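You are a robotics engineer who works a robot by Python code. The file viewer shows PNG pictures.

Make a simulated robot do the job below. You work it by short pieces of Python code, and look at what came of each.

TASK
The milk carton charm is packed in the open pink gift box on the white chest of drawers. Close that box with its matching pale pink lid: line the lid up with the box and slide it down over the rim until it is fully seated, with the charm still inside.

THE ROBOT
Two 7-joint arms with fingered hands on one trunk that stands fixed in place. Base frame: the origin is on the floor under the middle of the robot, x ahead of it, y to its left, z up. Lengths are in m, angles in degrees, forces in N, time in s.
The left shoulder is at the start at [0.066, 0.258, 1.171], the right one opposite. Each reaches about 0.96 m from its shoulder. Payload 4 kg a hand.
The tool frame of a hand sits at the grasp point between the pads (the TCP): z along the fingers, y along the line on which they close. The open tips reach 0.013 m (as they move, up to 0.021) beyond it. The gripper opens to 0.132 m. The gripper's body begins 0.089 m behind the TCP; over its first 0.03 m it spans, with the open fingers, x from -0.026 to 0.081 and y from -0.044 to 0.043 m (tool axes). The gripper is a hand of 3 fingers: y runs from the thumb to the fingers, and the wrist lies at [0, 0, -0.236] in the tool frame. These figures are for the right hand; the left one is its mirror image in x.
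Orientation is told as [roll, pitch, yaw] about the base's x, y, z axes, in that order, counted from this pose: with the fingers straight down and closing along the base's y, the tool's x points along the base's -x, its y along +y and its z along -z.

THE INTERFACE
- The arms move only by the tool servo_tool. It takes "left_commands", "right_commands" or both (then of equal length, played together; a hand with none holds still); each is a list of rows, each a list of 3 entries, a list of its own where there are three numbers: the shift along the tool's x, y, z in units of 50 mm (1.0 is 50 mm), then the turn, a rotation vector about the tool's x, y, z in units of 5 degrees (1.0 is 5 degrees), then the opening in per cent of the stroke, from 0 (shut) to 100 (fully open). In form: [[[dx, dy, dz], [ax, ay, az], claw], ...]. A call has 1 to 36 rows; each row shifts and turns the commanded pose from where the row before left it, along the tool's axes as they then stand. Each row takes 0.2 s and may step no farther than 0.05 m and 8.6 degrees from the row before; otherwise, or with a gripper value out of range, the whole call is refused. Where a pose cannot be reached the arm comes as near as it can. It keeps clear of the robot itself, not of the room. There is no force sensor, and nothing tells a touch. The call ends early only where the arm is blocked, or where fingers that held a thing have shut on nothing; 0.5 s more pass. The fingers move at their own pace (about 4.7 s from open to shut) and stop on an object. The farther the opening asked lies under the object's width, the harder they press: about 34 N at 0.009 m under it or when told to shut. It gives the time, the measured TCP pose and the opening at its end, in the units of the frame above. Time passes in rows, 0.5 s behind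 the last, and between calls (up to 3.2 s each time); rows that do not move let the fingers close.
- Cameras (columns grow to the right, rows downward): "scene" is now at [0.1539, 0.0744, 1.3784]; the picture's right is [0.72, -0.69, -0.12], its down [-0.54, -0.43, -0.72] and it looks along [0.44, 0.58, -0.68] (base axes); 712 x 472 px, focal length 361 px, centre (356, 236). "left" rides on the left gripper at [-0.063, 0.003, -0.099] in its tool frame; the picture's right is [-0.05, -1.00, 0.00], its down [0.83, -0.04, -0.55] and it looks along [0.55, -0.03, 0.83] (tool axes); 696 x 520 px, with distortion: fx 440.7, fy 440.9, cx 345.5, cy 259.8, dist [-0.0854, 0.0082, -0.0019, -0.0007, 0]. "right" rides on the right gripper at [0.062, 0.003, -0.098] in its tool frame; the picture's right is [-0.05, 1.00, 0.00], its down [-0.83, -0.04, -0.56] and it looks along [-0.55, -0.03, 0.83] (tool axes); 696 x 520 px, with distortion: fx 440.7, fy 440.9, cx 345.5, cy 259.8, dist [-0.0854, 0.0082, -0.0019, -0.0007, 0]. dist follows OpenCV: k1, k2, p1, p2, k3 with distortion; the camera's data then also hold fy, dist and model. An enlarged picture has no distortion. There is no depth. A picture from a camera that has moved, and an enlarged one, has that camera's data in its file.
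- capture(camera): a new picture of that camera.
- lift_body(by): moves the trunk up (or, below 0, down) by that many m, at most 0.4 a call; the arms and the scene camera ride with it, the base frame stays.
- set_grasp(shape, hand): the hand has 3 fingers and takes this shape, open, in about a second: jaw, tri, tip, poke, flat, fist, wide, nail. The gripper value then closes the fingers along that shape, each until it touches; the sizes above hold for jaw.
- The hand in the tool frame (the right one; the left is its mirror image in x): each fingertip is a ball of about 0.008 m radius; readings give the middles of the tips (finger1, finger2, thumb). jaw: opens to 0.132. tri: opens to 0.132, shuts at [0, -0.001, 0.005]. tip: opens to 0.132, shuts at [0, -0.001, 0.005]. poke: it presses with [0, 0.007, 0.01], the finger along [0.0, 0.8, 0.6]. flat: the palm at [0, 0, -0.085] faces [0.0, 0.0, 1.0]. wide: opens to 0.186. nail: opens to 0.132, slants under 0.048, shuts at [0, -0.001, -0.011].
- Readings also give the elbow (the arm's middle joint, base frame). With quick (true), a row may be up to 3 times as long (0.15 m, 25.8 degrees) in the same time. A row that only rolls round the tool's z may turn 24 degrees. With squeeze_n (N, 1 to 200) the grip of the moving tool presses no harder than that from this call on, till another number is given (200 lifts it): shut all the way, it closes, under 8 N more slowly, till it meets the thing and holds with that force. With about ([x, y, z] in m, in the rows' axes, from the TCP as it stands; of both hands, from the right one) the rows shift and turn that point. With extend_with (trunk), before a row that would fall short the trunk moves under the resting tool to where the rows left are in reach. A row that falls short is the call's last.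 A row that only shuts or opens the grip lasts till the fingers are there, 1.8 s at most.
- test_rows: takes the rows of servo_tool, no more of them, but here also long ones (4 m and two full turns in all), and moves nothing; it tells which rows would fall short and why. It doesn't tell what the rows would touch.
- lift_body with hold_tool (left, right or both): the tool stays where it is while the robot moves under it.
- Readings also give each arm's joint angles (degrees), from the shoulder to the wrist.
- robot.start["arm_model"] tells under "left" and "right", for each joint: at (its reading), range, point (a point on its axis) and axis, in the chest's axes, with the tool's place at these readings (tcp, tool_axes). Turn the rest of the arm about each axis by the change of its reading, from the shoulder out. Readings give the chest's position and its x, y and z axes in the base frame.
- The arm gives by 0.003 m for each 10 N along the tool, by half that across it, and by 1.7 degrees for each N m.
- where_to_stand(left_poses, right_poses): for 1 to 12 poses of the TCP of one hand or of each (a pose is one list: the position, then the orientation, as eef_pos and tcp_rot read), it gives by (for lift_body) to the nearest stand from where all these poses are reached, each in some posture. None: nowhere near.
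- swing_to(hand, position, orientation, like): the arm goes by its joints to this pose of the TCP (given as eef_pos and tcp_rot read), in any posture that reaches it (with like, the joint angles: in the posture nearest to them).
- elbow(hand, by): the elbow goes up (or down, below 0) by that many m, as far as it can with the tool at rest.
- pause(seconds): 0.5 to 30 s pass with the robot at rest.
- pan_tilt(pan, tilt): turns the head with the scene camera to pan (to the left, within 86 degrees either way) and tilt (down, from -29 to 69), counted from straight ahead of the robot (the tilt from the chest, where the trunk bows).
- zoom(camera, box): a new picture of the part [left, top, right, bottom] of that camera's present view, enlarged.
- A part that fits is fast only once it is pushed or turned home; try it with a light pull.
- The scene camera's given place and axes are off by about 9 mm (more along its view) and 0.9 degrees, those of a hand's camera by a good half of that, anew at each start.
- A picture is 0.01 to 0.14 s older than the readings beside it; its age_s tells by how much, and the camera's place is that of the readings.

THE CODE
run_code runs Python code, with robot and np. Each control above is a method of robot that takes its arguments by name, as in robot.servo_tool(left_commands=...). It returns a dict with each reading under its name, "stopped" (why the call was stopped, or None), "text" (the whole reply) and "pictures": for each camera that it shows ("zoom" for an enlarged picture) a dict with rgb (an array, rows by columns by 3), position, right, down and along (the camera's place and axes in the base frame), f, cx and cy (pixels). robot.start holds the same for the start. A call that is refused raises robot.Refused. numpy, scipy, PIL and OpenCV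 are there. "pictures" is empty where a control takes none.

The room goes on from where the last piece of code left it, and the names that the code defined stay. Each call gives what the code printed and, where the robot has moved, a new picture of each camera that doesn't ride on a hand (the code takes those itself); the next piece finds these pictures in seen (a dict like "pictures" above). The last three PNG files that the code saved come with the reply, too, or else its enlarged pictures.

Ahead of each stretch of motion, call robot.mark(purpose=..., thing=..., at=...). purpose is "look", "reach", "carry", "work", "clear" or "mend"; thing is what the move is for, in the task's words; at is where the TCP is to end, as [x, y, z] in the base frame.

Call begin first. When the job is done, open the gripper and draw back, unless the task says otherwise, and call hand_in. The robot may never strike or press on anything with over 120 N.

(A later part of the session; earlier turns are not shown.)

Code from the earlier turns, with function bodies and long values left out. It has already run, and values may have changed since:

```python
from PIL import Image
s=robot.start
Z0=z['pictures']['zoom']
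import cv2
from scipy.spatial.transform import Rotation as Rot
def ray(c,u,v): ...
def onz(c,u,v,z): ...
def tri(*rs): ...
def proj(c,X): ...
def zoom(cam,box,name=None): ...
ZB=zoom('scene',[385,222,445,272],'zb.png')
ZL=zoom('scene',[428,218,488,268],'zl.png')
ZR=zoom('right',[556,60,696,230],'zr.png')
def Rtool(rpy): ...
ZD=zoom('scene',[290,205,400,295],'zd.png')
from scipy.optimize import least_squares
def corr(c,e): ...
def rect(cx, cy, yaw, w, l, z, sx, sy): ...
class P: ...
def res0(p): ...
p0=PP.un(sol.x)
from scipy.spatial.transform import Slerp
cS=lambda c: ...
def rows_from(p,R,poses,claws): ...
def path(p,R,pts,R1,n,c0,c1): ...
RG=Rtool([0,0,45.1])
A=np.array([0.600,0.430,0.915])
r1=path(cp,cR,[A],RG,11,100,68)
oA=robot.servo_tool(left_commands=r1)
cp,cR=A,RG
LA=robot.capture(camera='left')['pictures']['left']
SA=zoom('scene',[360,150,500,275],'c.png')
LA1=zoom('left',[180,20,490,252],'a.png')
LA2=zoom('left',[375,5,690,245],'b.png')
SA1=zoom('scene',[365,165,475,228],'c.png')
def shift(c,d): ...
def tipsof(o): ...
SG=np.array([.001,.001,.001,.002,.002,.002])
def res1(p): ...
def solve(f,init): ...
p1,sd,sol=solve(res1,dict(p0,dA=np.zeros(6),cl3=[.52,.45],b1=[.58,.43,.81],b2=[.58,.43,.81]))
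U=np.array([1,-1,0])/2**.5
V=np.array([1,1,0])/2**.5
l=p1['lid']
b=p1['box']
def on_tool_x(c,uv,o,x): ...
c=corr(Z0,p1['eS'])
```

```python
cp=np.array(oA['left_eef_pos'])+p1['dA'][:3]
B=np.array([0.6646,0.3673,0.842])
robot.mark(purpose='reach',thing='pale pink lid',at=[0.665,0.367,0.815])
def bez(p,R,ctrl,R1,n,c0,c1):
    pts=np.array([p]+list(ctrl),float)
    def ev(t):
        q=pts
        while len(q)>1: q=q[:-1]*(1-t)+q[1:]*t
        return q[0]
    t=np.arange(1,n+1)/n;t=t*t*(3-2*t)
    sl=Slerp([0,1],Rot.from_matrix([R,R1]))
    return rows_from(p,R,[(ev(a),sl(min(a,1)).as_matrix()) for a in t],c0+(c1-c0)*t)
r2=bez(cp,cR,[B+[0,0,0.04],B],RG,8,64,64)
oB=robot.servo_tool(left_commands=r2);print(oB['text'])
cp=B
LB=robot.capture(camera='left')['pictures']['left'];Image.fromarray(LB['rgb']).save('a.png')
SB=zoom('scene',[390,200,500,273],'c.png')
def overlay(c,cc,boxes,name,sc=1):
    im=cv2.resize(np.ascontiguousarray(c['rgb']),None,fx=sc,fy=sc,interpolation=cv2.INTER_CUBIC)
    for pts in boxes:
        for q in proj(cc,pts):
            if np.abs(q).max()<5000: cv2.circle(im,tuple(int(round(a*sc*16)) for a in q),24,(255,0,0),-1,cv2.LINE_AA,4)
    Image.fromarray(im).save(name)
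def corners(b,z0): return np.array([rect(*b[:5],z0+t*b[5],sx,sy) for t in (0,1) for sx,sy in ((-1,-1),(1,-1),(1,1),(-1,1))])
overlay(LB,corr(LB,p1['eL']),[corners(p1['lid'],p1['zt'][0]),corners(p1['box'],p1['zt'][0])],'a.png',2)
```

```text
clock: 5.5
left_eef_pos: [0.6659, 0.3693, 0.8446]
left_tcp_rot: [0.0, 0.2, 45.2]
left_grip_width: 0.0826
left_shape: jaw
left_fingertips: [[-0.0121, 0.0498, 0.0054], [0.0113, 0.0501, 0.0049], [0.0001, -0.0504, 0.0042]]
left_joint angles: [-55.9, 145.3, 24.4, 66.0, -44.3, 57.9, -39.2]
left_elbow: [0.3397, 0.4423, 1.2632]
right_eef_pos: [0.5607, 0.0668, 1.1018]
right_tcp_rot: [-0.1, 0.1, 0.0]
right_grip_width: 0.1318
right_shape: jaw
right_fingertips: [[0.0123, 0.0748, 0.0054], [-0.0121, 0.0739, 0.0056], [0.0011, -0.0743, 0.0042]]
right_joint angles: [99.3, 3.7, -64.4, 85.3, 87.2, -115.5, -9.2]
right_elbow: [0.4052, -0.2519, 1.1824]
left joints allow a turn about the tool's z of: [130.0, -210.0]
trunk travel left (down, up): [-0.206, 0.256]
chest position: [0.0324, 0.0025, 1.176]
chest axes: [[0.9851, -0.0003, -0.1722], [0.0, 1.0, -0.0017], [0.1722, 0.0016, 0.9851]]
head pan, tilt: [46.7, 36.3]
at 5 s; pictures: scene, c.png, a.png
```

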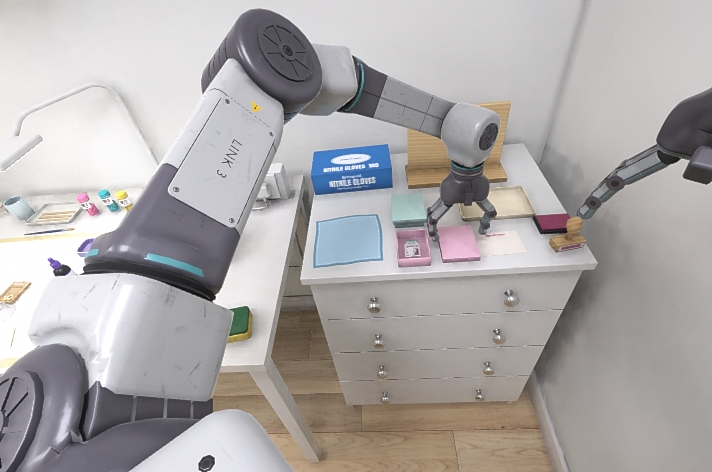

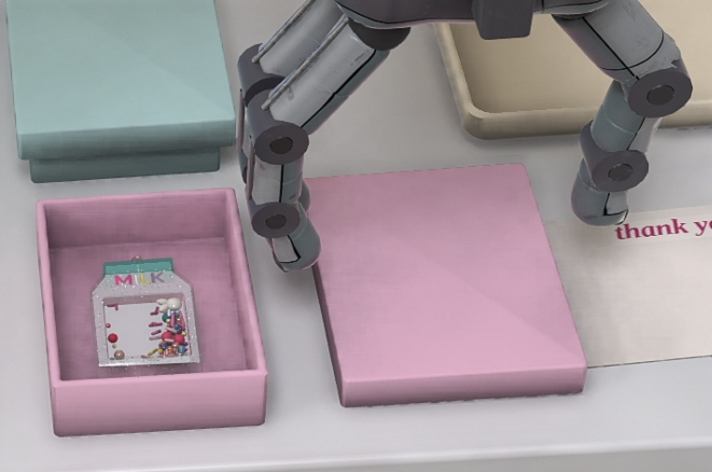

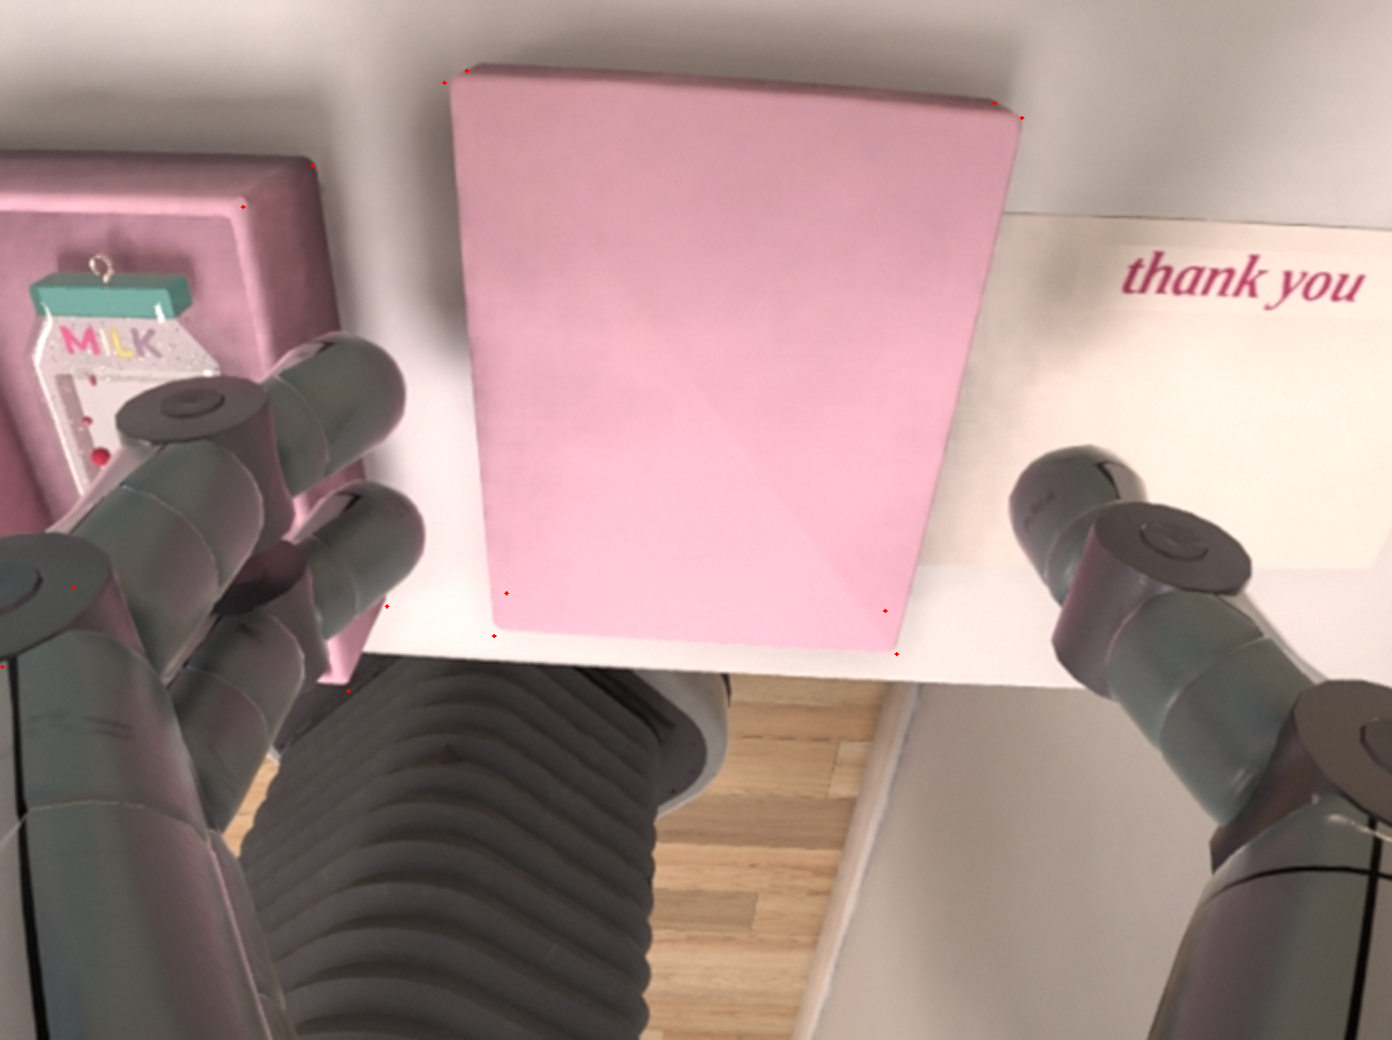

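```python
from scipy.ndimage import map_coordinates, gaussian_filter, gaussian_filter1d
LB1=zoom('left',[160,20,580,335])
# body = (centre(3), R(3x3), size(3), r)
def body(b,z0,r): return (np.array([b[0],b[1],z0+b[5]/2]),Rot.from_euler('z',b[2]).as_matrix(),np.array(b[3:6]),r)
EDG=[(ax,sa,sb) for ax in range(3) for sa in (-1,1) for sb in (-1,1)]
def edge(bd,e):
    C,R,S,r=bd;ax,sa,sb=e;i,j=[k for k in range(3) if k!=ax]
    return C+R[:,i]*sa*(S[i]/2-r)+R[:,j]*sb*(S[j]/2-r),R[:,ax],S[ax]/2-r,R[:,i]*sa,R[:,j]*sb
def pinkness(rgb):
    f=rgb.astype(float);return gaussian_filter(((f[...,0]+f[...,2])/2-f[...,1]),0.7)
def find_edges(c,cc,bd,W=10,N=14,thr=6,skip=()):
    pk=pinkness(c['rgb']);out=[];H,Wd=pk.shape
    for e in EDG:
        if e in skip: continue
        M,d,hl,n1,n2=edge(bd,e);vw=cc['position']-M
        if (vw@n1>0)==(vw@n2>0): continue
        for t in np.linspace(-.85,.85,N if e[0]<2 else 3)*(1 if e[0]<2 else .6):
            X=M+d*hl*t;n=np.cross(d,X-cc['position']);n/=np.linalg.norm(n)
            if n@(n1+n2)<0:n=-n
            a,a2,a3=proj(cc,[X+n*bd[3],X+n*bd[3]+d*.001,X+n*(bd[3]+.001)])
            tg=(a2-a)/np.linalg.norm(a2-a);nn=np.array([-tg[1],tg[0]]);nn*=np.sign(nn@(a3-a))
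            if not(W+4<a[0]<Wd-W-4 and W+4<a[1]<H-W-4): continue
            ss=np.arange(-W-3,W+3.01,.25)
            pr=np.mean([map_coordinates(pk,[a[1]+k*tg[1]+ss*nn[1],a[0]+k*tg[0]+ss*nn[0]],order=1) for k in range(-3,4)],0)
            g=-gaussian_filter1d(pr,3,order=1);k=12+np.argmax(g[12:-12])
            if pr[k-10]-pr[k+10]<thr or pr[min(k+20,len(pr)-1)]>0.6*pr[k-10]: continue
            out.append((e,a+ss[k]*nn))
    return out
def edge_res(cc,bd,obs):
    r=[]
    for e,uv in obs:
        M,d,hl,n1,n2=edge(bd,e);p,q=ray(cc,uv[0]+.5,uv[1]+.5)
        n=np.cross(d,q);n/=np.linalg.norm(n)
        if n@(n1+n2)<0:n=-n
        r.append(((p-M)@n-bd[3]))
    return np.array(r)
def show_obs(c,obs,name):
    im=np.ascontiguousarray(c['rgb']).copy()
    for e,q in obs: cv2.circle(im,tuple(int(round(a*16)) for a in q),20,(0,0,255),-1,cv2.LINE_AA,4)
    Image.fromarray(im).save(name)
p1['dB']=np.zeros(6)
def cam(c,p,e,d): return shift(corr(c,p[e]),p[d]) if d else corr(c,p[e])
EO=[]
for nm,c,e,d,k in [('ZB',ZB,'eS',None,'box'),('ZL',ZL,'eS',None,'lid'),('ZR',ZR,'eR',None,'lid'),('LA1',LA1,'eL','dA','box'),('LA2',LA2,'eL','dA','lid'),('LB1',LB1,'eL','dB','lid')]:
    o=find_edges(c,cam(c,p1,e,d),body(p1[k],p1['zt'][0],.0015));EO.append((c,e,d,k,o));print(nm,len(o));show_obs(c,o,nm+'.png')
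ims=[Image.open(n+'.png').resize((696,500)) for n in ('ZB','ZL','ZR','LA1','LA2','LB1')]
M=Image.new('RGB',(696*3,1000))
for i,m in enumerate(ims): M.paste(m,(696*(i%3),500*(i//3)))
import os
for n in ('ZB','ZL','ZR','LA1','LA2','LB1'): os.remove(n+'.png')
M.save('m.png')
print(robot.test_rows(left_commands=[[[0,0,.3],[0,0,0],64]]*2)['text'])
```

```text
ZB 62
ZL 62
ZR 53
LA1 62
LA2 62
LB1 62
every row is in reach
left fingertips at the last pose, as now bent (base frame): [[0.639, 0.412, 0.808], [0.622, 0.395, 0.808], [0.702, 0.332, 0.809]]
at 5 s; pictures: scene
```

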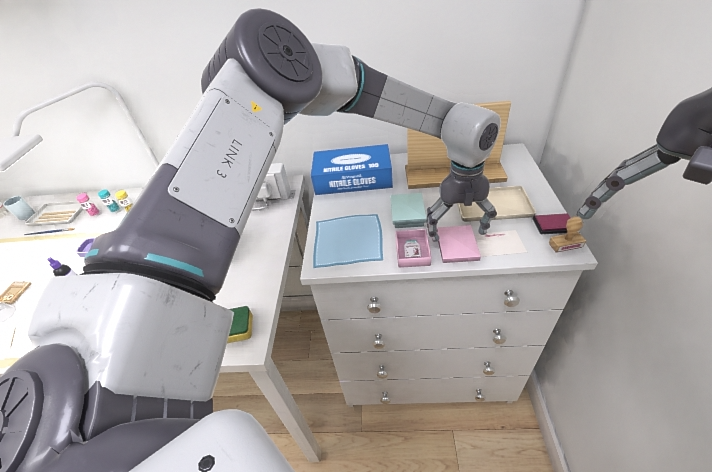

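```python
M.save('m.png')
def res2(p):
    r=list(res1(p))
    for c,e,d,k,o in EO:
        x=edge_res(cam(c,p,e,d),body(p[k+'2'],p['zt'][0],p['r'][0]),o)/.0003
        r.extend(x/(1+x*x/4)**.25)
    T=tipsof(oB)+p['dB'][:3];c=corr(SB,p['eS'])
    r.extend((proj(c,T[1])[0]-(297,247))/5);r.extend((proj(c,T[2])[0]-(597,201))/5)
    r.extend((proj(cam(LB,p,'eL','dB'),p['b1'])[0]-(50.2,228.2))/1)
    r.extend(p['dB']/SG);r.append((p['r'][0]-.0015)/.0005)
    return np.array(r)
p2,sd,sol=solve(res2,dict(p1,lid2=p1['lid'],box2=p1['box'],r=.0015))
for k in ('eS','eL','eR','dA','dB','zt','lid2','box2','r'): print(k,p2[k],sd[k])
print(sol.cost,np.degrees([p2['lid2'][2],p2['box2'][2]]))
for c,e,d,k,o in EO:
    x=edge_res(cam(c,p2,e,d),body(p2[k+'2'],p2['zt'][0],p2['r'][0]),o)*1000
    print(k,e,d,{ee:round(float(np.median([a for a,(e2,_) in zip(x,o) if e2==ee])),2) for ee in set(a for a,_ in o)})
tB=np.array(oB['left_eef_pos'])+p2['dB'][:3]
d=np.array([*p2['lid2'][:2],p2['zt'][0]])-tB
print('lid from TCP u,v,z',d@U,d@V,d[2])
def fk(o):
    m=s['arm_model']['left'];X=np.array(m['tcp']);Ax=np.array(m['tool_axes'])
    for i in range(6,-1,-1):
        Q=Rot.from_rotvec(np.array(m['axis'][i])*np.radians(o['left_joint angles'][i]-m['at'][i]))
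        X=Q.apply(X-m['point'][i])+m['point'][i];Ax=Q.apply(Ax)
    Cx=np.array(o['chest axes']);return np.array(o['chest position'])+X@Cx
for o in (s,oA,oB): print(fk(o),o['left_eef_pos'])
```

```text
eS [-0.0039 -0.0129 -0.0163 -0.0121  0.0135 -0.0111] [0.002  0.0018 0.0024 0.0024 0.0024 0.002 ]
eL [-0.002  -0.002  -0.0014 -0.0013 -0.0093 -0.0107] [0.0008 0.0011 0.0008 0.0027 0.0028 0.0027]
eR [ 0.0037 -0.0025 -0.0138  0.0044  0.0099 -0.0043] [0.0016 0.0015 0.0015 0.0023 0.0024 0.0026]
dA [ 0.0002 -0.0004  0.0002 -0.0005  0.0001 -0.0016] [0.0006 0.0006 0.0007 0.0017 0.0018 0.0016]
dB [-0.0009 -0.0003 -0.0002  0.      0.0023  0.0022] [0.0007 0.0007 0.0007 0.0018 0.0018 0.0016]
zt [0.8] [0.0011]
lid2 [ 0.6644  0.3679 -0.7808  0.0784  0.0984  0.0149] [0.0009 0.0009 0.0029 0.0003 0.0003 0.0003]
box2 [ 0.5863  0.4314 -0.7832  0.07    0.0899  0.0263] [0.0008 0.0008 0.0031 0.0002 0.0004 0.0003]
r [0.0016] [0.0003]
240.16487597089903 [-44.7374 -44.8732]
box eS None {(0, -1, -1): 0.02, (2, 1, -1): -0.16, (1, -1, -1): 0.02, (2, -1, 1): 0.12, (1, 1, 1): -0.03, (0, 1, 1): -0.01}
lid eS None {(0, -1, -1): 0.07, (2, 1, -1): -0.07, (1, -1, -1): -1.72, (2, -1, 1): 0.42, (1, 1, 1): -0.06, (0, 1, 1): -0.02}
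lid eR None {(0, -1, -1): 0.0, (1, -1, 1): -0.06, (2, -1, -1): 0.12, (1, 1, -1): -0.89, (0, 1, 1): 0.04}
box eL dA {(2, 1, 1): -0.12, (0, -1, 1): -0.0, (1, -1, 1): -0.02, (2, -1, 1): -0.26, (0, 1, -1): 0.06, (1, 1, 1): 0.08}
lid eL dA {(2, 1, 1): -0.12, (0, -1, 1): 0.04, (1, -1, -1): 0.35, (2, -1, -1): 0.42, (0, 1, -1): 0.03, (1, 1, 1): 0.08}
lid eL dB {(2, 1, 1): -0.17, (0, -1, 1): -0.06, (1, -1, 1): 0.07, (2, -1, 1): -0.05, (0, 1, -1): 0.04, (1, 1, 1): 0.06}
lid from TCP u,v,z 0.00034084061795743194 -0.0011705155607415639 -0.04439954263870849
[0.4209 0.538  1.0675] [0.4255, 0.5424, 1.0631]
[0.5945 0.4268 0.9218] [0.5981, 0.4285, 0.9161]
[0.6628 0.3679 0.8479] [0.6659, 0.3693, 0.8446]
at 5 s; pictures: none, as the robot has not moved
```

```python
def rel(d,n,c0,c1=None,dR=None,ctrl=None):
    global cR
    R1=cR if dR is None else Rot.from_rotvec(np.radians(dR)).as_matrix()@cR
    r=bez(np.zeros(3),cR,(ctrl or [])+[np.array(d,float)],R1,n,c0,c0 if c1 is None else c1)
    return r,R1
r,_=rel(0.0003*U-0.0012*V+[0,0,-0.029],5,64)
oC=robot.servo_tool(left_commands=r);print(oC['text'])
LC=robot.capture(camera='left')['pictures']['left'];Image.fromarray(LC['rgb']).save('a.png')
SC=zoom('scene',[390,205,500,278],'c.png')
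```

```text
clock: 6.8
left_eef_pos: [0.6649, 0.3669, 0.8141]
left_tcp_rot: [0.0, 0.2, 45.2]
left_grip_width: 0.0826
left_shape: jaw
left_fingertips: [[-0.0121, 0.0498, 0.0054], [0.0113, 0.0501, 0.0049], [0.0001, -0.0504, 0.0042]]
left_joint angles: [-59.3, 146.1, 24.5, 64.9, -43.9, 55.4, -39.4]
left_elbow: [0.3457, 0.439, 1.2475]
right_eef_pos: [0.5608, 0.0668, 1.1017]
right_tcp_rot: [-0.1, 0.1, 0.0]
right_grip_width: 0.1318
right_shape: jaw
right_fingertips: [[0.0123, 0.0748, 0.0054], [-0.0121, 0.0739, 0.0056], [0.0011, -0.0743, 0.0042]]
right_joint angles: [99.3, 3.7, -64.4, 85.3, 87.2, -115.5, -9.2]
right_elbow: [0.4052, -0.2519, 1.1824]
left joints allow a turn about the tool's z of: [130.0, -210.0]
trunk travel left (down, up): [-0.206, 0.256]
chest position: [0.0325, 0.0024, 1.176]
chest axes: [[0.985, -0.0003, -0.1723], [0.0, 1.0, -0.0016], [0.1723, 0.0016, 0.985]]
head pan, tilt: [46.7, 36.3]
at 7 s; pictures: scene, a.png, c.png
```

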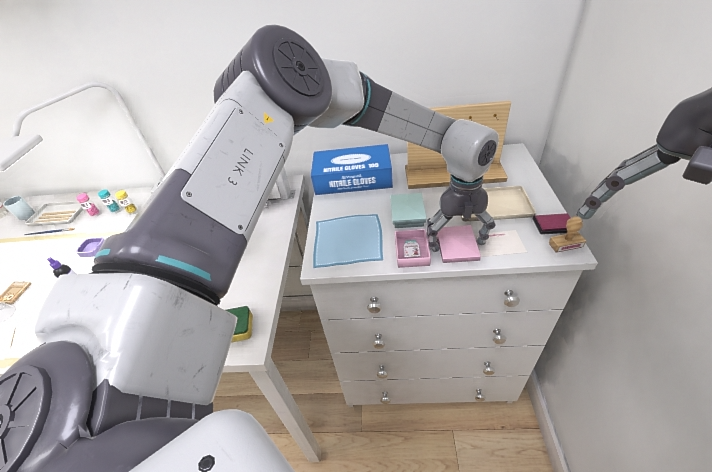

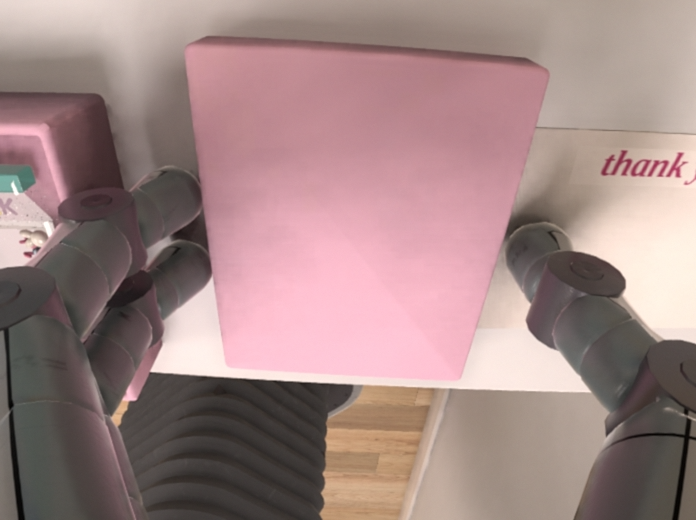

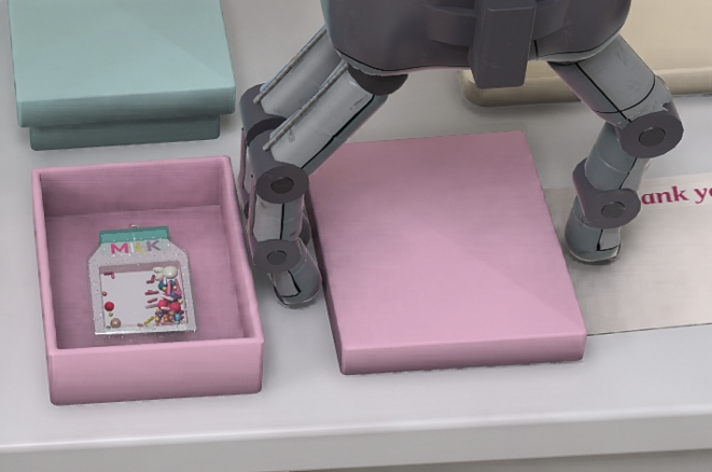

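```python
HB=[130,15,610,400]
LC1=zoom('left',HB)
oD=robot.servo_tool(left_commands=[[[0,0,0],[0,0,0],50]],squeeze_n=10);print(oD['text'])
LD1=zoom('left',HB,'a.png')
SD=zoom('scene',[390,205,500,278],'c.png')
```

```text
clock: 8.0
left_eef_pos: [0.6649, 0.3671, 0.8144]
left_tcp_rot: [0.0, 0.2, 45.2]
left_grip_width: 0.0747
left_shape: jaw
left_fingertips: [[-0.0115, 0.0461, 0.0041], [0.0123, 0.046, 0.0047], [-0.0001, -0.0458, 0.0031]]
left_joint angles: [-59.3, 146.1, 24.5, 64.9, -43.9, 55.3, -39.4]
left_elbow: [0.3457, 0.439, 1.2475]
right_eef_pos: [0.5608, 0.0667, 1.1017]
right_tcp_rot: [-0.1, 0.1, 0.0]
right_grip_width: 0.1318
right_shape: jaw
right_fingertips: [[0.0123, 0.0748, 0.0054], [-0.0121, 0.0739, 0.0056], [0.0011, -0.0743, 0.0042]]
right_joint angles: [99.3, 3.7, -64.4, 85.3, 87.2, -115.5, -9.2]
right_elbow: [0.4052, -0.2519, 1.1824]
left joints allow a turn about the tool's z of: [130.0, -210.0]
trunk travel left (down, up): [-0.206, 0.256]
chest position: [0.0324, 0.0024, 1.176]
chest axes: [[0.985, -0.0003, -0.1723], [0.0, 1.0, -0.0016], [0.1723, 0.0016, 0.985]]
head pan, tilt: [46.7, 36.3]
at 8 s; pictures: scene, a.png, c.png
```

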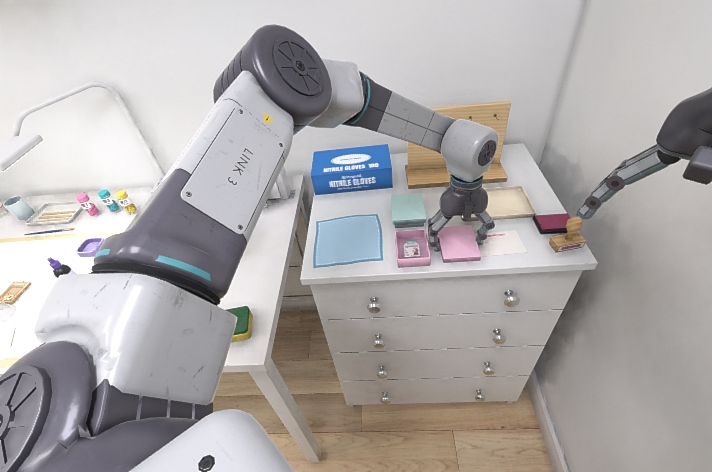

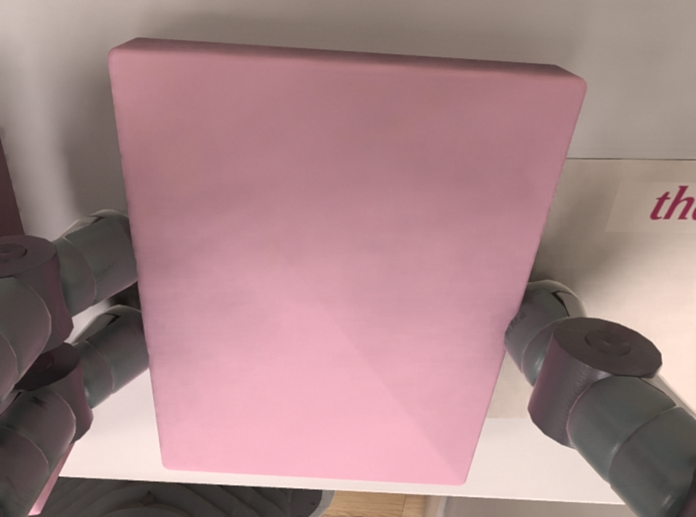

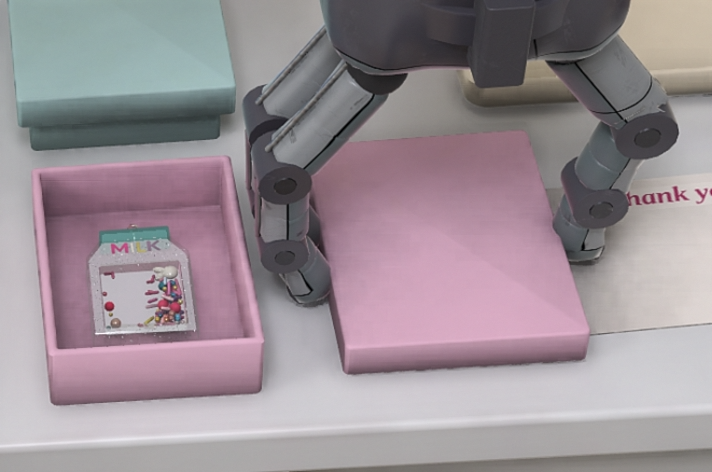

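```python
LS=p2['lid2'][3:6];RR=p2['r'][0]
def lidbody(q,S=None): # q: x,y,z(centre), rot about u, v (deg), yaw (deg)
    return (np.array(q[:3]),Rot.from_euler('xyz',q[3:6],degrees=True).as_matrix(),LS if S is None else S,RR)
def fit_lid(views,q0,W=10,S=None,names=None,skip=()):
    q=np.array(q0,float)
    for it in range(2):
        obs=[find_edges(c,cc,lidbody(q,S),W=W if it==0 else 5,N=24,skip=skip) for c,cc in views]
        f=lambda q:np.concatenate([edge_res(cc,lidbody(q,S),o)/.0001 for (c,cc),o in zip(views,obs)]+[(q-q0)/np.array([.01,.01,.01,3,3,3])])
        so=least_squares(f,q,loss='soft_l1',x_scale=[.001]*3+[1]*3);q=so.x
    if names:
        for (c,cc),o,n in zip(views,obs,names): show_obs(c,o,n)
    return q,obs,np.median(np.abs(so.fun))*.1
q0=np.array([*p2['lid2'][:2],p2['zt'][0]+LS[2]/2,0,0,np.degrees(p2['lid2'][2])])
for nm,c,o in (('B',LB1,oB),('C',LC1,oC),('D',LD1,oD)):
    q,obs,m=fit_lid([(c,corr(c,p2['eL']))],q0,W=14,names=['a.png'])
    d=q[:3]-o['left_eef_pos'];print(nm,q,'rel uvz',np.array([d@U,d@V,d[2]]),len(obs[0]),m)
ZLD=zoom('scene',[428,218,488,268]);ZBD=zoom('scene',[385,222,445,272])
q,obs,m=fit_lid([(ZLD,corr(ZLD,p2['eS']))],q0,names=['b.png']);print(q,m)
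BS=p2['box2'][3:6];qb0=np.array([*p2['box2'][:2],p2['zt'][0]+BS[2]/2,0,0,np.degrees(p2['box2'][2])])
q,obs,m=fit_lid([(ZBD,corr(ZBD,p2['eS']))],qb0,S=BS,names=['c.png']);print(q,qb0,m)
```

```text
B [  0.6655   0.3684   0.8077   0.3665  -0.6228 -44.9479] rel uvz [ 0.0004 -0.0009 -0.0369] 102 0.015175467065009583
C [  0.6653   0.3686   0.8082   0.3337  -0.4595 -44.7521] rel uvz [-0.0009  0.0015 -0.0059] 102 0.020579710337752438
D [  0.6661   0.3682   0.8083   0.3375  -0.31   -44.6433] rel uvz [ 0.0001  0.0016 -0.0061] 102 0.018806253519999275
[  0.6746   0.3721   0.7972   1.4592   0.1088 -44.2527] 0.04887201623694705
[  0.5862   0.433    0.8118   0.2618   0.2369 -44.4251] [  0.5863   0.4314   0.8132   0.       0.     -44.8732] 0.014240265136418052
at 8 s; pictures: a.png, b.png, c.png
```

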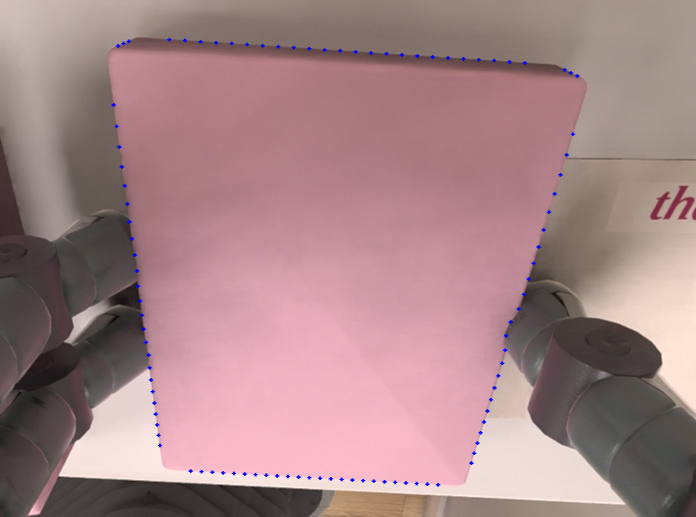

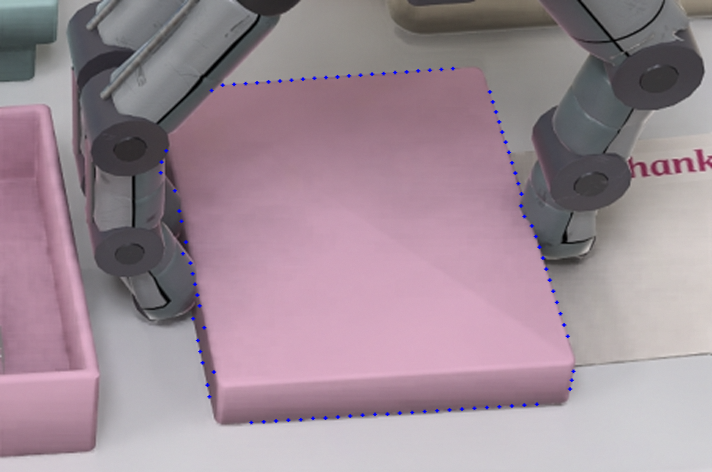

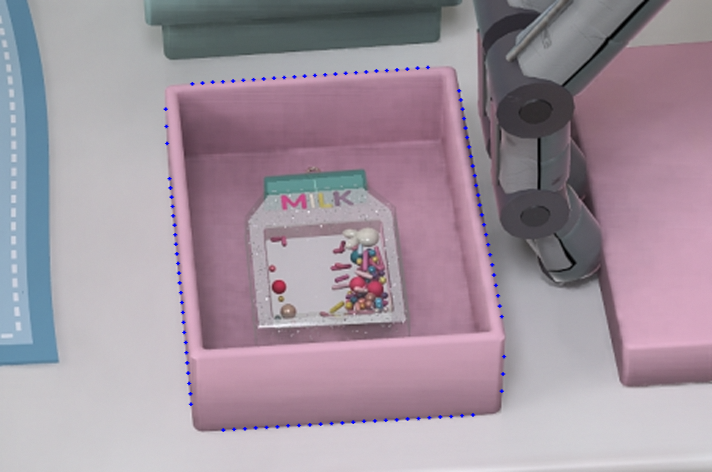

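```python
def gray(c): return cv2.cvtColor(np.ascontiguousarray(c['rgb']),cv2.COLOR_RGB2GRAY).astype(np.float32)
def gmag(c):
    g=gaussian_filter(np.log(gray(c)+10),1.0);return np.hypot(*np.gradient(g)).astype(np.float32)
def match(c0,c1,uv,h=18,S=22,guess=(0,0)):
    a=gmag(c0);b=gmag(c1);u,v=uv
    T=a[v-h:v+h+1,u-h:u+h+1];u1,v1=u+guess[0],v+guess[1]
    x0=max(u1-h-S,0);y0=max(v1-h-S,0)
    m=cv2.matchTemplate(b[y0:v1+h+S+1,x0:u1+h+S+1],T,cv2.TM_CCOEFF_NORMED)
    j,i=np.unravel_index(np.argmax(m[1:-1,1:-1]),m[1:-1,1:-1].shape);i+=1;j+=1
    dx=.5*(m[j,i-1]-m[j,i+1])/(m[j,i-1]-2*m[j,i]+m[j,i+1]);dy=.5*(m[j-1,i]-m[j+1,i])/(m[j-1,i]-2*m[j,i]+m[j+1,i])
    return np.array([x0+i+dx+h-u,y0+j+dy+h-v,m[j,i]])
for n,uv in [('cloth',(60,358)),('green L',(172,52)),('green R',(442,38)),('bead',(289,285)),('milk',(325,200)),('BL',(182,90)),('BR',(462,72)),('FR',(510,340)),('FL',(205,425))]: print(n,match(ZB,ZBD,uv))
def scene_cam(cnew,sh):
    c=dict(cnew)
    for k in ('position','right','down','along'): c[k]=ZB[k]
    c['cx']=cnew['cx']+sh[0]*cnew['f']/ZB['f'];c['cy']=cnew['cy']+sh[1]*cnew['f']/ZB['f']
    return corr(c,p2['eS'])
def fit_flat(c,cc,q0,S=None,W=12,skip=(),name=None):
    q=np.array(q0,float)
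    for it in range(2):
        o=find_edges(c,cc,lidbody(q,S),W=W if it==0 else 5,N=24,skip=skip)
        mk=lambda x:np.array([x[0],x[1],q0[2],q0[3],q0[4],x[2]])
        so=least_squares(lambda x:edge_res(cc,lidbody(mk(x),S),o)/.0001,q[[0,1,5]],loss='soft_l1',x_scale=[.001,.001,1]);q=mk(so.x)
    if name: show_obs(c,o,name)
    return q,len(o),np.median(np.abs(so.fun))*.1
sh=np.mean([match(ZB,ZBD,uv)[:2] for uv in [(60,358),(172,52),(442,38)]],0)
b_old=fit_flat(ZB,scene_cam(ZB,(0,0)),qb0,BS);b_new=fit_flat(ZBD,scene_cam(ZBD,sh),qb0,BS)
sk=[(1,-1,-1),(2,-1,1)]
l_old=fit_flat(ZL,scene_cam(ZL,(0,0)),q0,skip=sk);l_new=fit_flat(ZLD,scene_cam(ZLD,sh),q0,skip=sk)
print(b_old,b_new,l_old,l_new,sep='\n')
qb=qb0+b_new[0]-b_old[0];ql=q0+l_new[0]-l_old[0]
print('box',qb,'lid',ql,'move',qb-ql)
```

```text
cloth [-5.5146  0.2141  0.9616]
green L [-4.9377 -0.1717  0.9849]
green R [-5.3059 -0.4459  0.9555]
bead [-10.3033   0.9804   0.9728]
milk [-10.991    0.8169   0.9235]
BL [-11.3619   1.4022   0.9348]
BR [-11.7784  -0.2868   0.8474]
FR [-10.3222   0.2073   0.9176]
FL [-9.9478  1.5825  0.9678]
(array([  0.5863,   0.4314,   0.8132,   0.    ,   0.    , -44.8354]), 102, np.float64(0.026884793481170656))
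(array([  0.5851,   0.4322,   0.8132,   0.    ,   0.    , -44.5429]), 102, np.float64(0.05212100102995663))
(array([  0.6643,   0.3679,   0.8075,   0.    ,   0.    , -44.6274]), 75, np.float64(0.05306674586840138))
(array([  0.6653,   0.3675,   0.8075,   0.    ,   0.    , -44.5697]), 73, np.float64(0.06973887119588948))
box [  0.5852   0.4322   0.8132   0.       0.     -44.5807] lid [  0.6654   0.3675   0.8075   0.       0.     -44.6797] move [-0.0802  0.0647  0.0057  0.      0.      0.099 ]
at 8 s; pictures: none, as the robot has not moved
```

```python
mv=np.array([*(qb-ql)[:2],0]);Z=np.array([0,0,1.])
robot.mark(purpose='carry',thing='pale pink lid',at=[float(x) for x in np.array(oD['left_eef_pos'])+mv+0.0145*Z])
r,R1=rel(mv+0.0315*Z,14,50,dR=[0,0,0.1],ctrl=[0.03*Z,0.055*Z,0.065*Z,mv+0.06*Z,mv+0.05*Z])
pp=np.cumsum([a[0] for a in r],0)*50;print(np.round(pp,1))
assert all(-z>31 for x,y,z in pp if y>3)
oE=robot.servo_tool(left_commands=r);cR=R1;print(oE['text'])
LE=robot.capture(camera='left')['pictures']['left'];Image.fromarray(LE['rgb']).save('a.png')
LE1=zoom('left',HB)
ZBE=zoom('scene',[385,222,445,272],'b.png')
SE=zoom('scene',[360,190,490,276],'c.png')
```

```text
[[  0.    0.   -2.6]
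 [  0.    0.   -9.7]
 [  0.    0.2 -19.9]
 [  0.2   1.7 -31.4]
 [  0.7   6.6 -42.2]
 [  1.8  17.5 -50.5]
 [  3.7  35.2 -55.3]
 [  6.   57.1 -56.1]
 [  8.1  77.8 -53.6]
 [  9.7  92.5 -48.8]
 [ 10.4  99.9 -42.9]
 [ 10.7 102.1 -37.3]
 [ 10.7 102.4 -33.1]
 [ 10.7 102.4 -31.5]]
clock: 11.1
left_eef_pos: [0.5842, 0.4317, 0.8466]
left_tcp_rot: [0.0, 0.2, 45.2]
left_grip_width: 0.0739
left_shape: jaw
left_fingertips: [[-0.012, 0.0447, 0.0052], [0.0119, 0.0454, 0.0052], [-0.0001, -0.0458, 0.0031]]
left_joint angles: [-43.3, 132.7, 15.8, 82.3, -52.8, 54.0, -38.6]
left_elbow: [0.2737, 0.5048, 1.2885]
right_eef_pos: [0.5608, 0.0668, 1.1017]
right_tcp_rot: [-0.1, 0.1, 0.0]
right_grip_width: 0.1318
right_shape: jaw
right_fingertips: [[0.0123, 0.0748, 0.0054], [-0.0121, 0.0739, 0.0056], [0.0011, -0.0743, 0.0042]]
right_joint angles: [99.3, 3.8, -64.4, 85.3, 87.2, -115.5, -9.3]
right_elbow: [0.4052, -0.2519, 1.1824]
left joints allow a turn about the tool's z of: [140.0, -220.0]
trunk travel left (down, up): [-0.206, 0.256]
chest position: [0.032, 0.0029, 1.176]
chest axes: [[0.9851, -0.0003, -0.1719], [0.0, 1.0, -0.002], [0.1719, 0.002, 0.9851]]
head pan, tilt: [46.7, 36.3]
at 11 s; pictures: scene, a.png, b.png, c.png
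```

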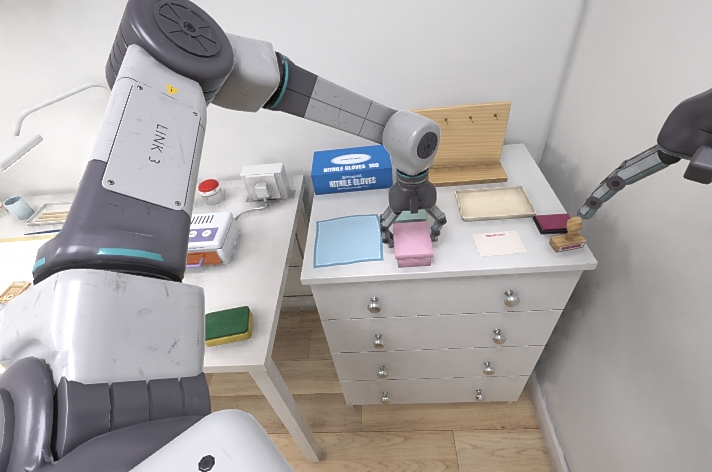

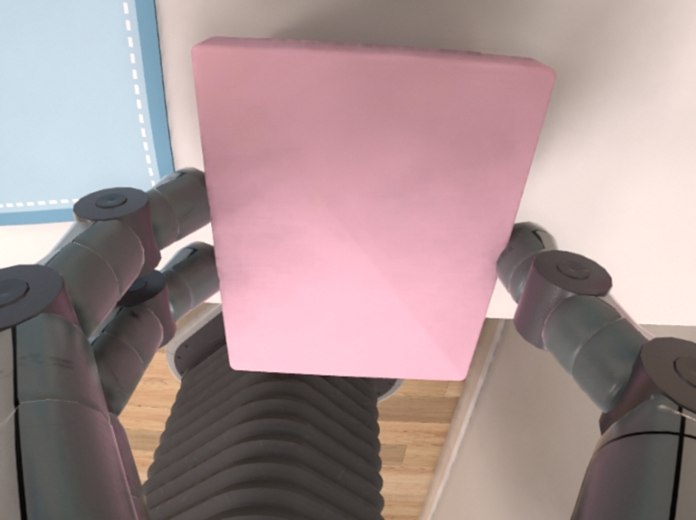

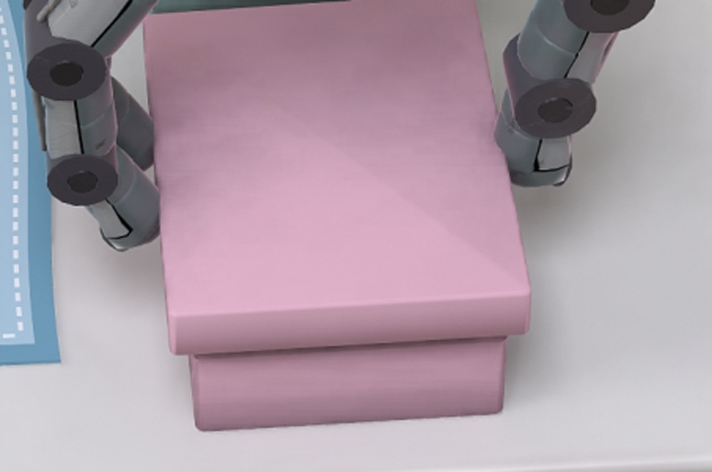

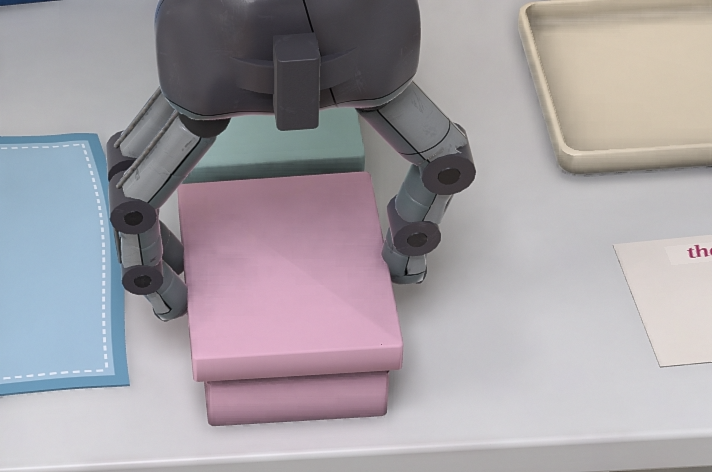

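```python
qE0=np.array([*qb[:2],ql[2]+.032,0,0,qb[5]])
def relq(q,o):
    R=Rtool(o['left_tcp_rot']);return R.T@(q[:3]-o['left_eef_pos'])
qD,_,m=fit_lid([(LD1,corr(LD1,p2['eL']))],ql,W=14);print('D',qD,relq(qD,oD),m)
qE,_,m=fit_lid([(LE1,corr(LE1,p2['eL']))],qE0,W=14,names=['a.png']);print('E',qE,relq(qE,oE),m)
print('hand cam + kinematics: lid - box',(qE-qD+ql)-qb)
sh=match(ZB,ZBE,(60,358));print(sh, match(ZBD,ZBE,(55,358)), match(ZBD,ZBE,(195,425)),match(ZBD,ZBE,(498,410)))
sh=np.array([-5.25,-.13])+match(ZBD,ZBE,(55,358))[:2]
ZBE2=zoom('scene',[385,218,445,268])
for z in (0.0305,0.0315,0.0325):
    qE0[2]=ql[2]+z
    q,n,m=fit_flat(ZBE2,scene_cam(ZBE2,sh),qE0,name='b.png',skip=[(0,-1,-1)]);d=q-qb;print(z,'u,v,yaw',d[:3]@U,d[:3]@V,d[5],n,m)
LE2=zoom('left',[240,10,520,110],'c.png')
print(proj(corr(LE2,p2['eL']),corners([*qb[:2],np.radians(qb[5]),*BS],p2['zt'][0]))[2:4])
```

```text
D [  0.6661   0.3682   0.8083   0.3401  -0.3025 -44.6466] [-0.0016 -0.0001  0.0061] 0.020291526515892274
E [  0.5864   0.4326   0.8399  -0.0345   0.0624 -44.7336] [-0.0022 -0.0009  0.0067] 0.041918018760488444
hand cam + kinematics: lid - box [ 0.0005 -0.0003  0.0259 -0.3746  0.365  -0.186 ]
[-3.4755  0.2915  0.9694] [2.0241 0.0671 0.9847] [1.9431 0.0876 0.9926] [2.0151 0.2017 0.9853]
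0.0305 u,v,yaw -0.000412529201407475 0.0008467467382734092 0.03287984699239388 78 0.17315767160899753
0.0315 u,v,yaw -0.0005164051390875555 -0.000260832144556726 -0.014528554521511694 78 0.1427881672846266
0.0325 u,v,yaw -0.0006307511190783158 -0.0013639489594433963 -0.07653776650148103 78 0.10491560898134984
[[588.8851 192.4266]
 [ 29.6017 157.807 ]]
at 11 s; pictures: a.png, b.png, c.png
```

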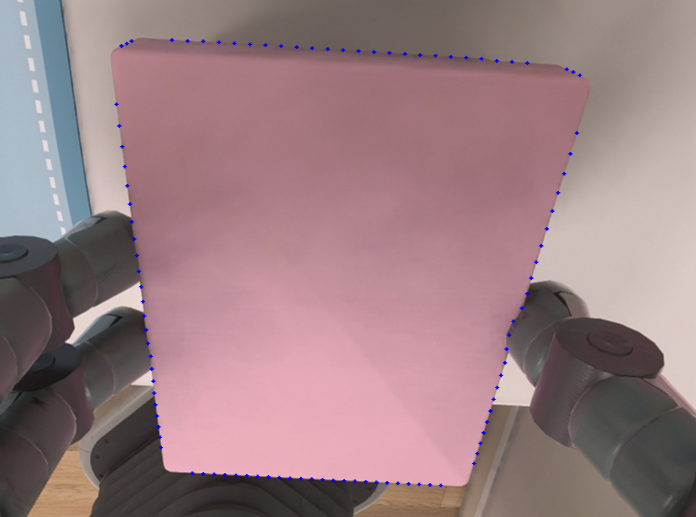

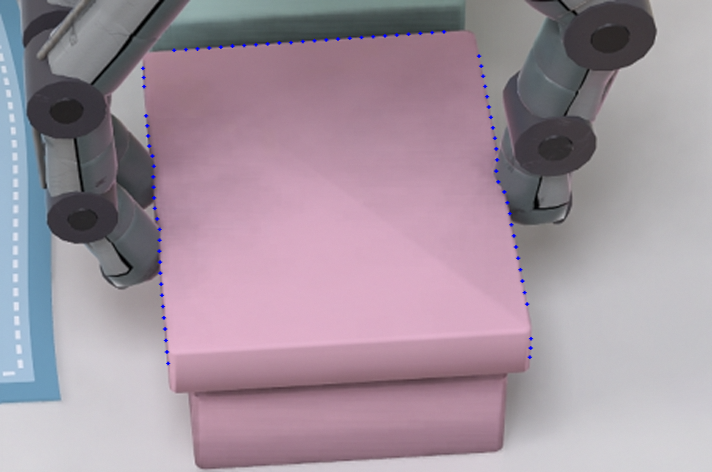

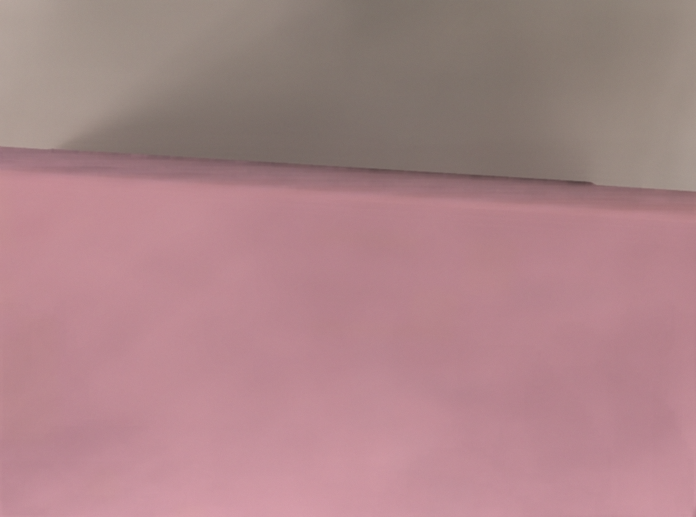

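```python
robot.mark(purpose='carry',thing='pale pink lid',at=[0.5845,0.4314,0.830])
ra,R1=rel(0.0004*U-0.004*Z,2,50,dR=0.35*U-0.4*V+0.15*Z);cR=R1
rb=rows_from(np.zeros(3),cR,[(-Z*0.002*(i+1),cR) for i in range(3)],[50]*3)
oF=robot.servo_tool(left_commands=ra+rb);print(oF['text'])
def check(o,zq):
    c=zoom('left',HB,'a.png')
    q0_=qE.copy();q0_[:3]=np.array(o['left_eef_pos'])+Rtool(o['left_tcp_rot'])@relq(qE,oE)
    q,_,m=fit_lid([(c,corr(c,p2['eL']))],q0_,W=14);print('hand',q,relq(q,o),m)
    z=zoom('scene',[385,222,445,272],'b.png')
    a=match(ZBD,z,(55,358));print('cloth',a,'box',match(ZBD,z,(195,425),h=12),match(ZBD,z,(498,410),h=12))
    sh=np.array([-5.25,-.13])+a[:2]
    for dz in (-.001,0,.001):
        q,n,m=fit_flat(z,scene_cam(z,sh),np.array([*qb[:2],zq+dz,0,0,qb[5]]),skip=[(0,-1,-1)]);d=q-qb;print('top z',round(zq+dz+LS[2]/2,4),'u,v,yaw',np.array([d[:3]@U,d[:3]@V,d[5]]),n,round(m,3))
    return c,z
LF1,ZBF=check(oF,ql[2]+.0215)
```

```text
clock: 12.5
left_eef_pos: [0.5849, 0.4314, 0.8362]
left_tcp_rot: [-0.4, -0.4, 45.4]
left_grip_width: 0.0739
left_shape: jaw
left_fingertips: [[-0.012, 0.0447, 0.0052], [0.0119, 0.0454, 0.0052], [-0.0001, -0.0458, 0.0031]]
left_joint angles: [-44.4, 132.6, 15.8, 82.5, -53.2, 52.2, -38.4]
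left_elbow: [0.272, 0.5032, 1.284]
right_eef_pos: [0.5607, 0.0668, 1.1017]
right_tcp_rot: [-0.1, 0.1, 0.0]
right_grip_width: 0.1318
right_shape: jaw
right_fingertips: [[0.0123, 0.0748, 0.0054], [-0.0121, 0.0739, 0.0056], [0.0011, -0.0743, 0.0042]]
right_joint angles: [99.3, 3.8, -64.4, 85.3, 87.2, -115.5, -9.3]
right_elbow: [0.4052, -0.2519, 1.1824]
left joints allow a turn about the tool's z of: [140.0, -220.0]
trunk travel left (down, up): [-0.206, 0.256]
chest position: [0.0319, 0.0028, 1.176]
chest axes: [[0.9851, -0.0003, -0.1719], [0.0, 1.0, -0.002], [0.1719, 0.0019, 0.9851]]
head pan, tilt: [46.7, 36.3]
hand [  0.5859   0.4309   0.8292   0.4533  -0.4204 -44.8669] [-0.0003 -0.001   0.007 ] 0.03034905525409778
cloth [1.9499 0.0603 0.9823] box [1.9137 0.0177 0.9827] [1.921  0.1444 0.9732]
top z 0.8354 u,v,yaw [-0.0002  0.0001  0.1088] 78 0.117
top z 0.8364 u,v,yaw [-0.0003 -0.001   0.0147] 78 0.131
top z 0.8374 u,v,yaw [-0.0003 -0.0021 -0.0764] 78 0.114
at 13 s; pictures: scene, a.png, b.png
```

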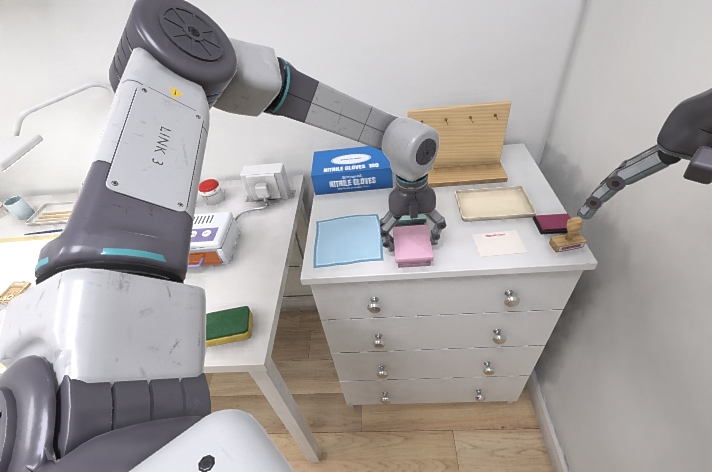

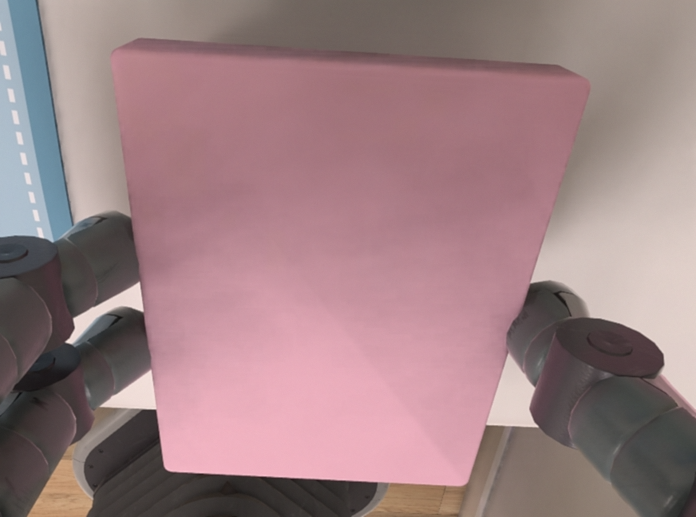

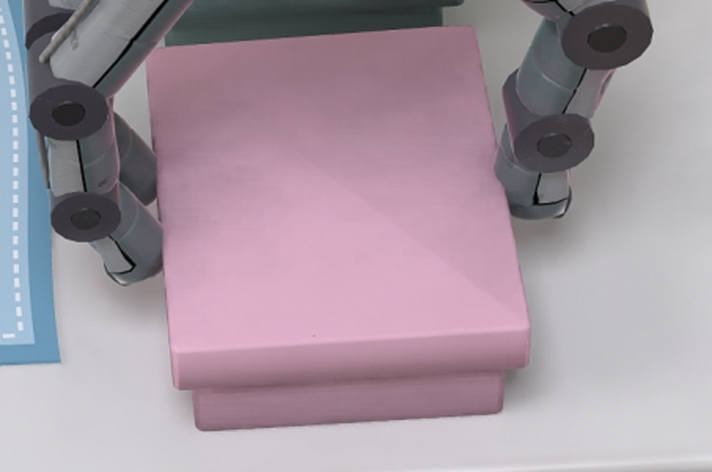

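```python
robot.mark(purpose='work',thing='pale pink lid',at=[0.585,0.4314,0.826])
rb=rows_from(np.zeros(3),cR,[(-Z*0.0021*(i+1),cR) for i in range(5)],[50]*5)
oG=robot.servo_tool(left_commands=rb);print(oG['text'])
LG1,ZBG=check(oG,ql[2]+.0145)
for c in (LE1,LF1,LG1):
    q,_,m=fit_lid([(c,corr(LE1,p2['eL']))],qE,W=14);print('in hand',q-qE,m)
```

```text
clock: 13.8
left_eef_pos: [0.5842, 0.4304, 0.8289]
left_tcp_rot: [-0.3, -0.5, 45.3]
left_grip_width: 0.0736
left_shape: jaw
left_fingertips: [[-0.012, 0.0447, 0.0052], [0.0119, 0.0454, 0.0052], [-0.0001, -0.0458, 0.0031]]
left_joint angles: [-45.6, 132.9, 16.1, 81.8, -53.0, 51.5, -38.5]
left_elbow: [0.2771, 0.5013, 1.2823]
right_eef_pos: [0.5603, 0.0673, 1.1007]
right_tcp_rot: [-0.1, 0.1, 0.0]
right_grip_width: 0.1318
right_shape: jaw
right_fingertips: [[0.0123, 0.0748, 0.0054], [-0.0121, 0.0739, 0.0056], [0.0011, -0.0743, 0.0042]]
right_joint angles: [99.2, 3.8, -64.4, 85.2, 87.1, -115.4, -9.3]
right_elbow: [0.4052, -0.2519, 1.1824]
left joints allow a turn about the tool's z of: [140.0, -220.0]
trunk travel left (down, up): [-0.206, 0.256]
chest position: [0.0312, 0.0013, 1.1769]
chest axes: [[0.9852, -0.0003, -0.1711], [0.0, 1.0, -0.0015], [0.1711, 0.0015, 0.9852]]
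head pan, tilt: [46.7, 36.3]
hand [  0.5872   0.431    0.8229   0.1647   0.1717 -44.8089] [-0.0025 -0.0016  0.006 ] 0.025988508058058198
cloth [2.274  0.533  0.9514] box [2.958  1.9652 0.9598] [2.6918 1.9297 0.9561]
top z 0.8284 u,v,yaw [ 0.0007  0.0019 -0.0292] 78 0.182
top z 0.8294 u,v,yaw [ 0.0006  0.0009 -0.0933] 78 0.129
top z 0.8304 u,v,yaw [ 0.0005 -0.0002 -0.1543] 78 0.091
in hand [-0.     -0.      0.      0.0046  0.0023  0.0019] 0.04654715593034196
in hand [-0.0001 -0.0001 -0.      0.1007 -0.0206  0.0014] 0.03316150150995615
in hand [ 0.     -0.0002  0.0009 -0.3196  0.5033 -0.0434] 0.020884842152501693
at 14 s; pictures: scene, a.png, b.png
```

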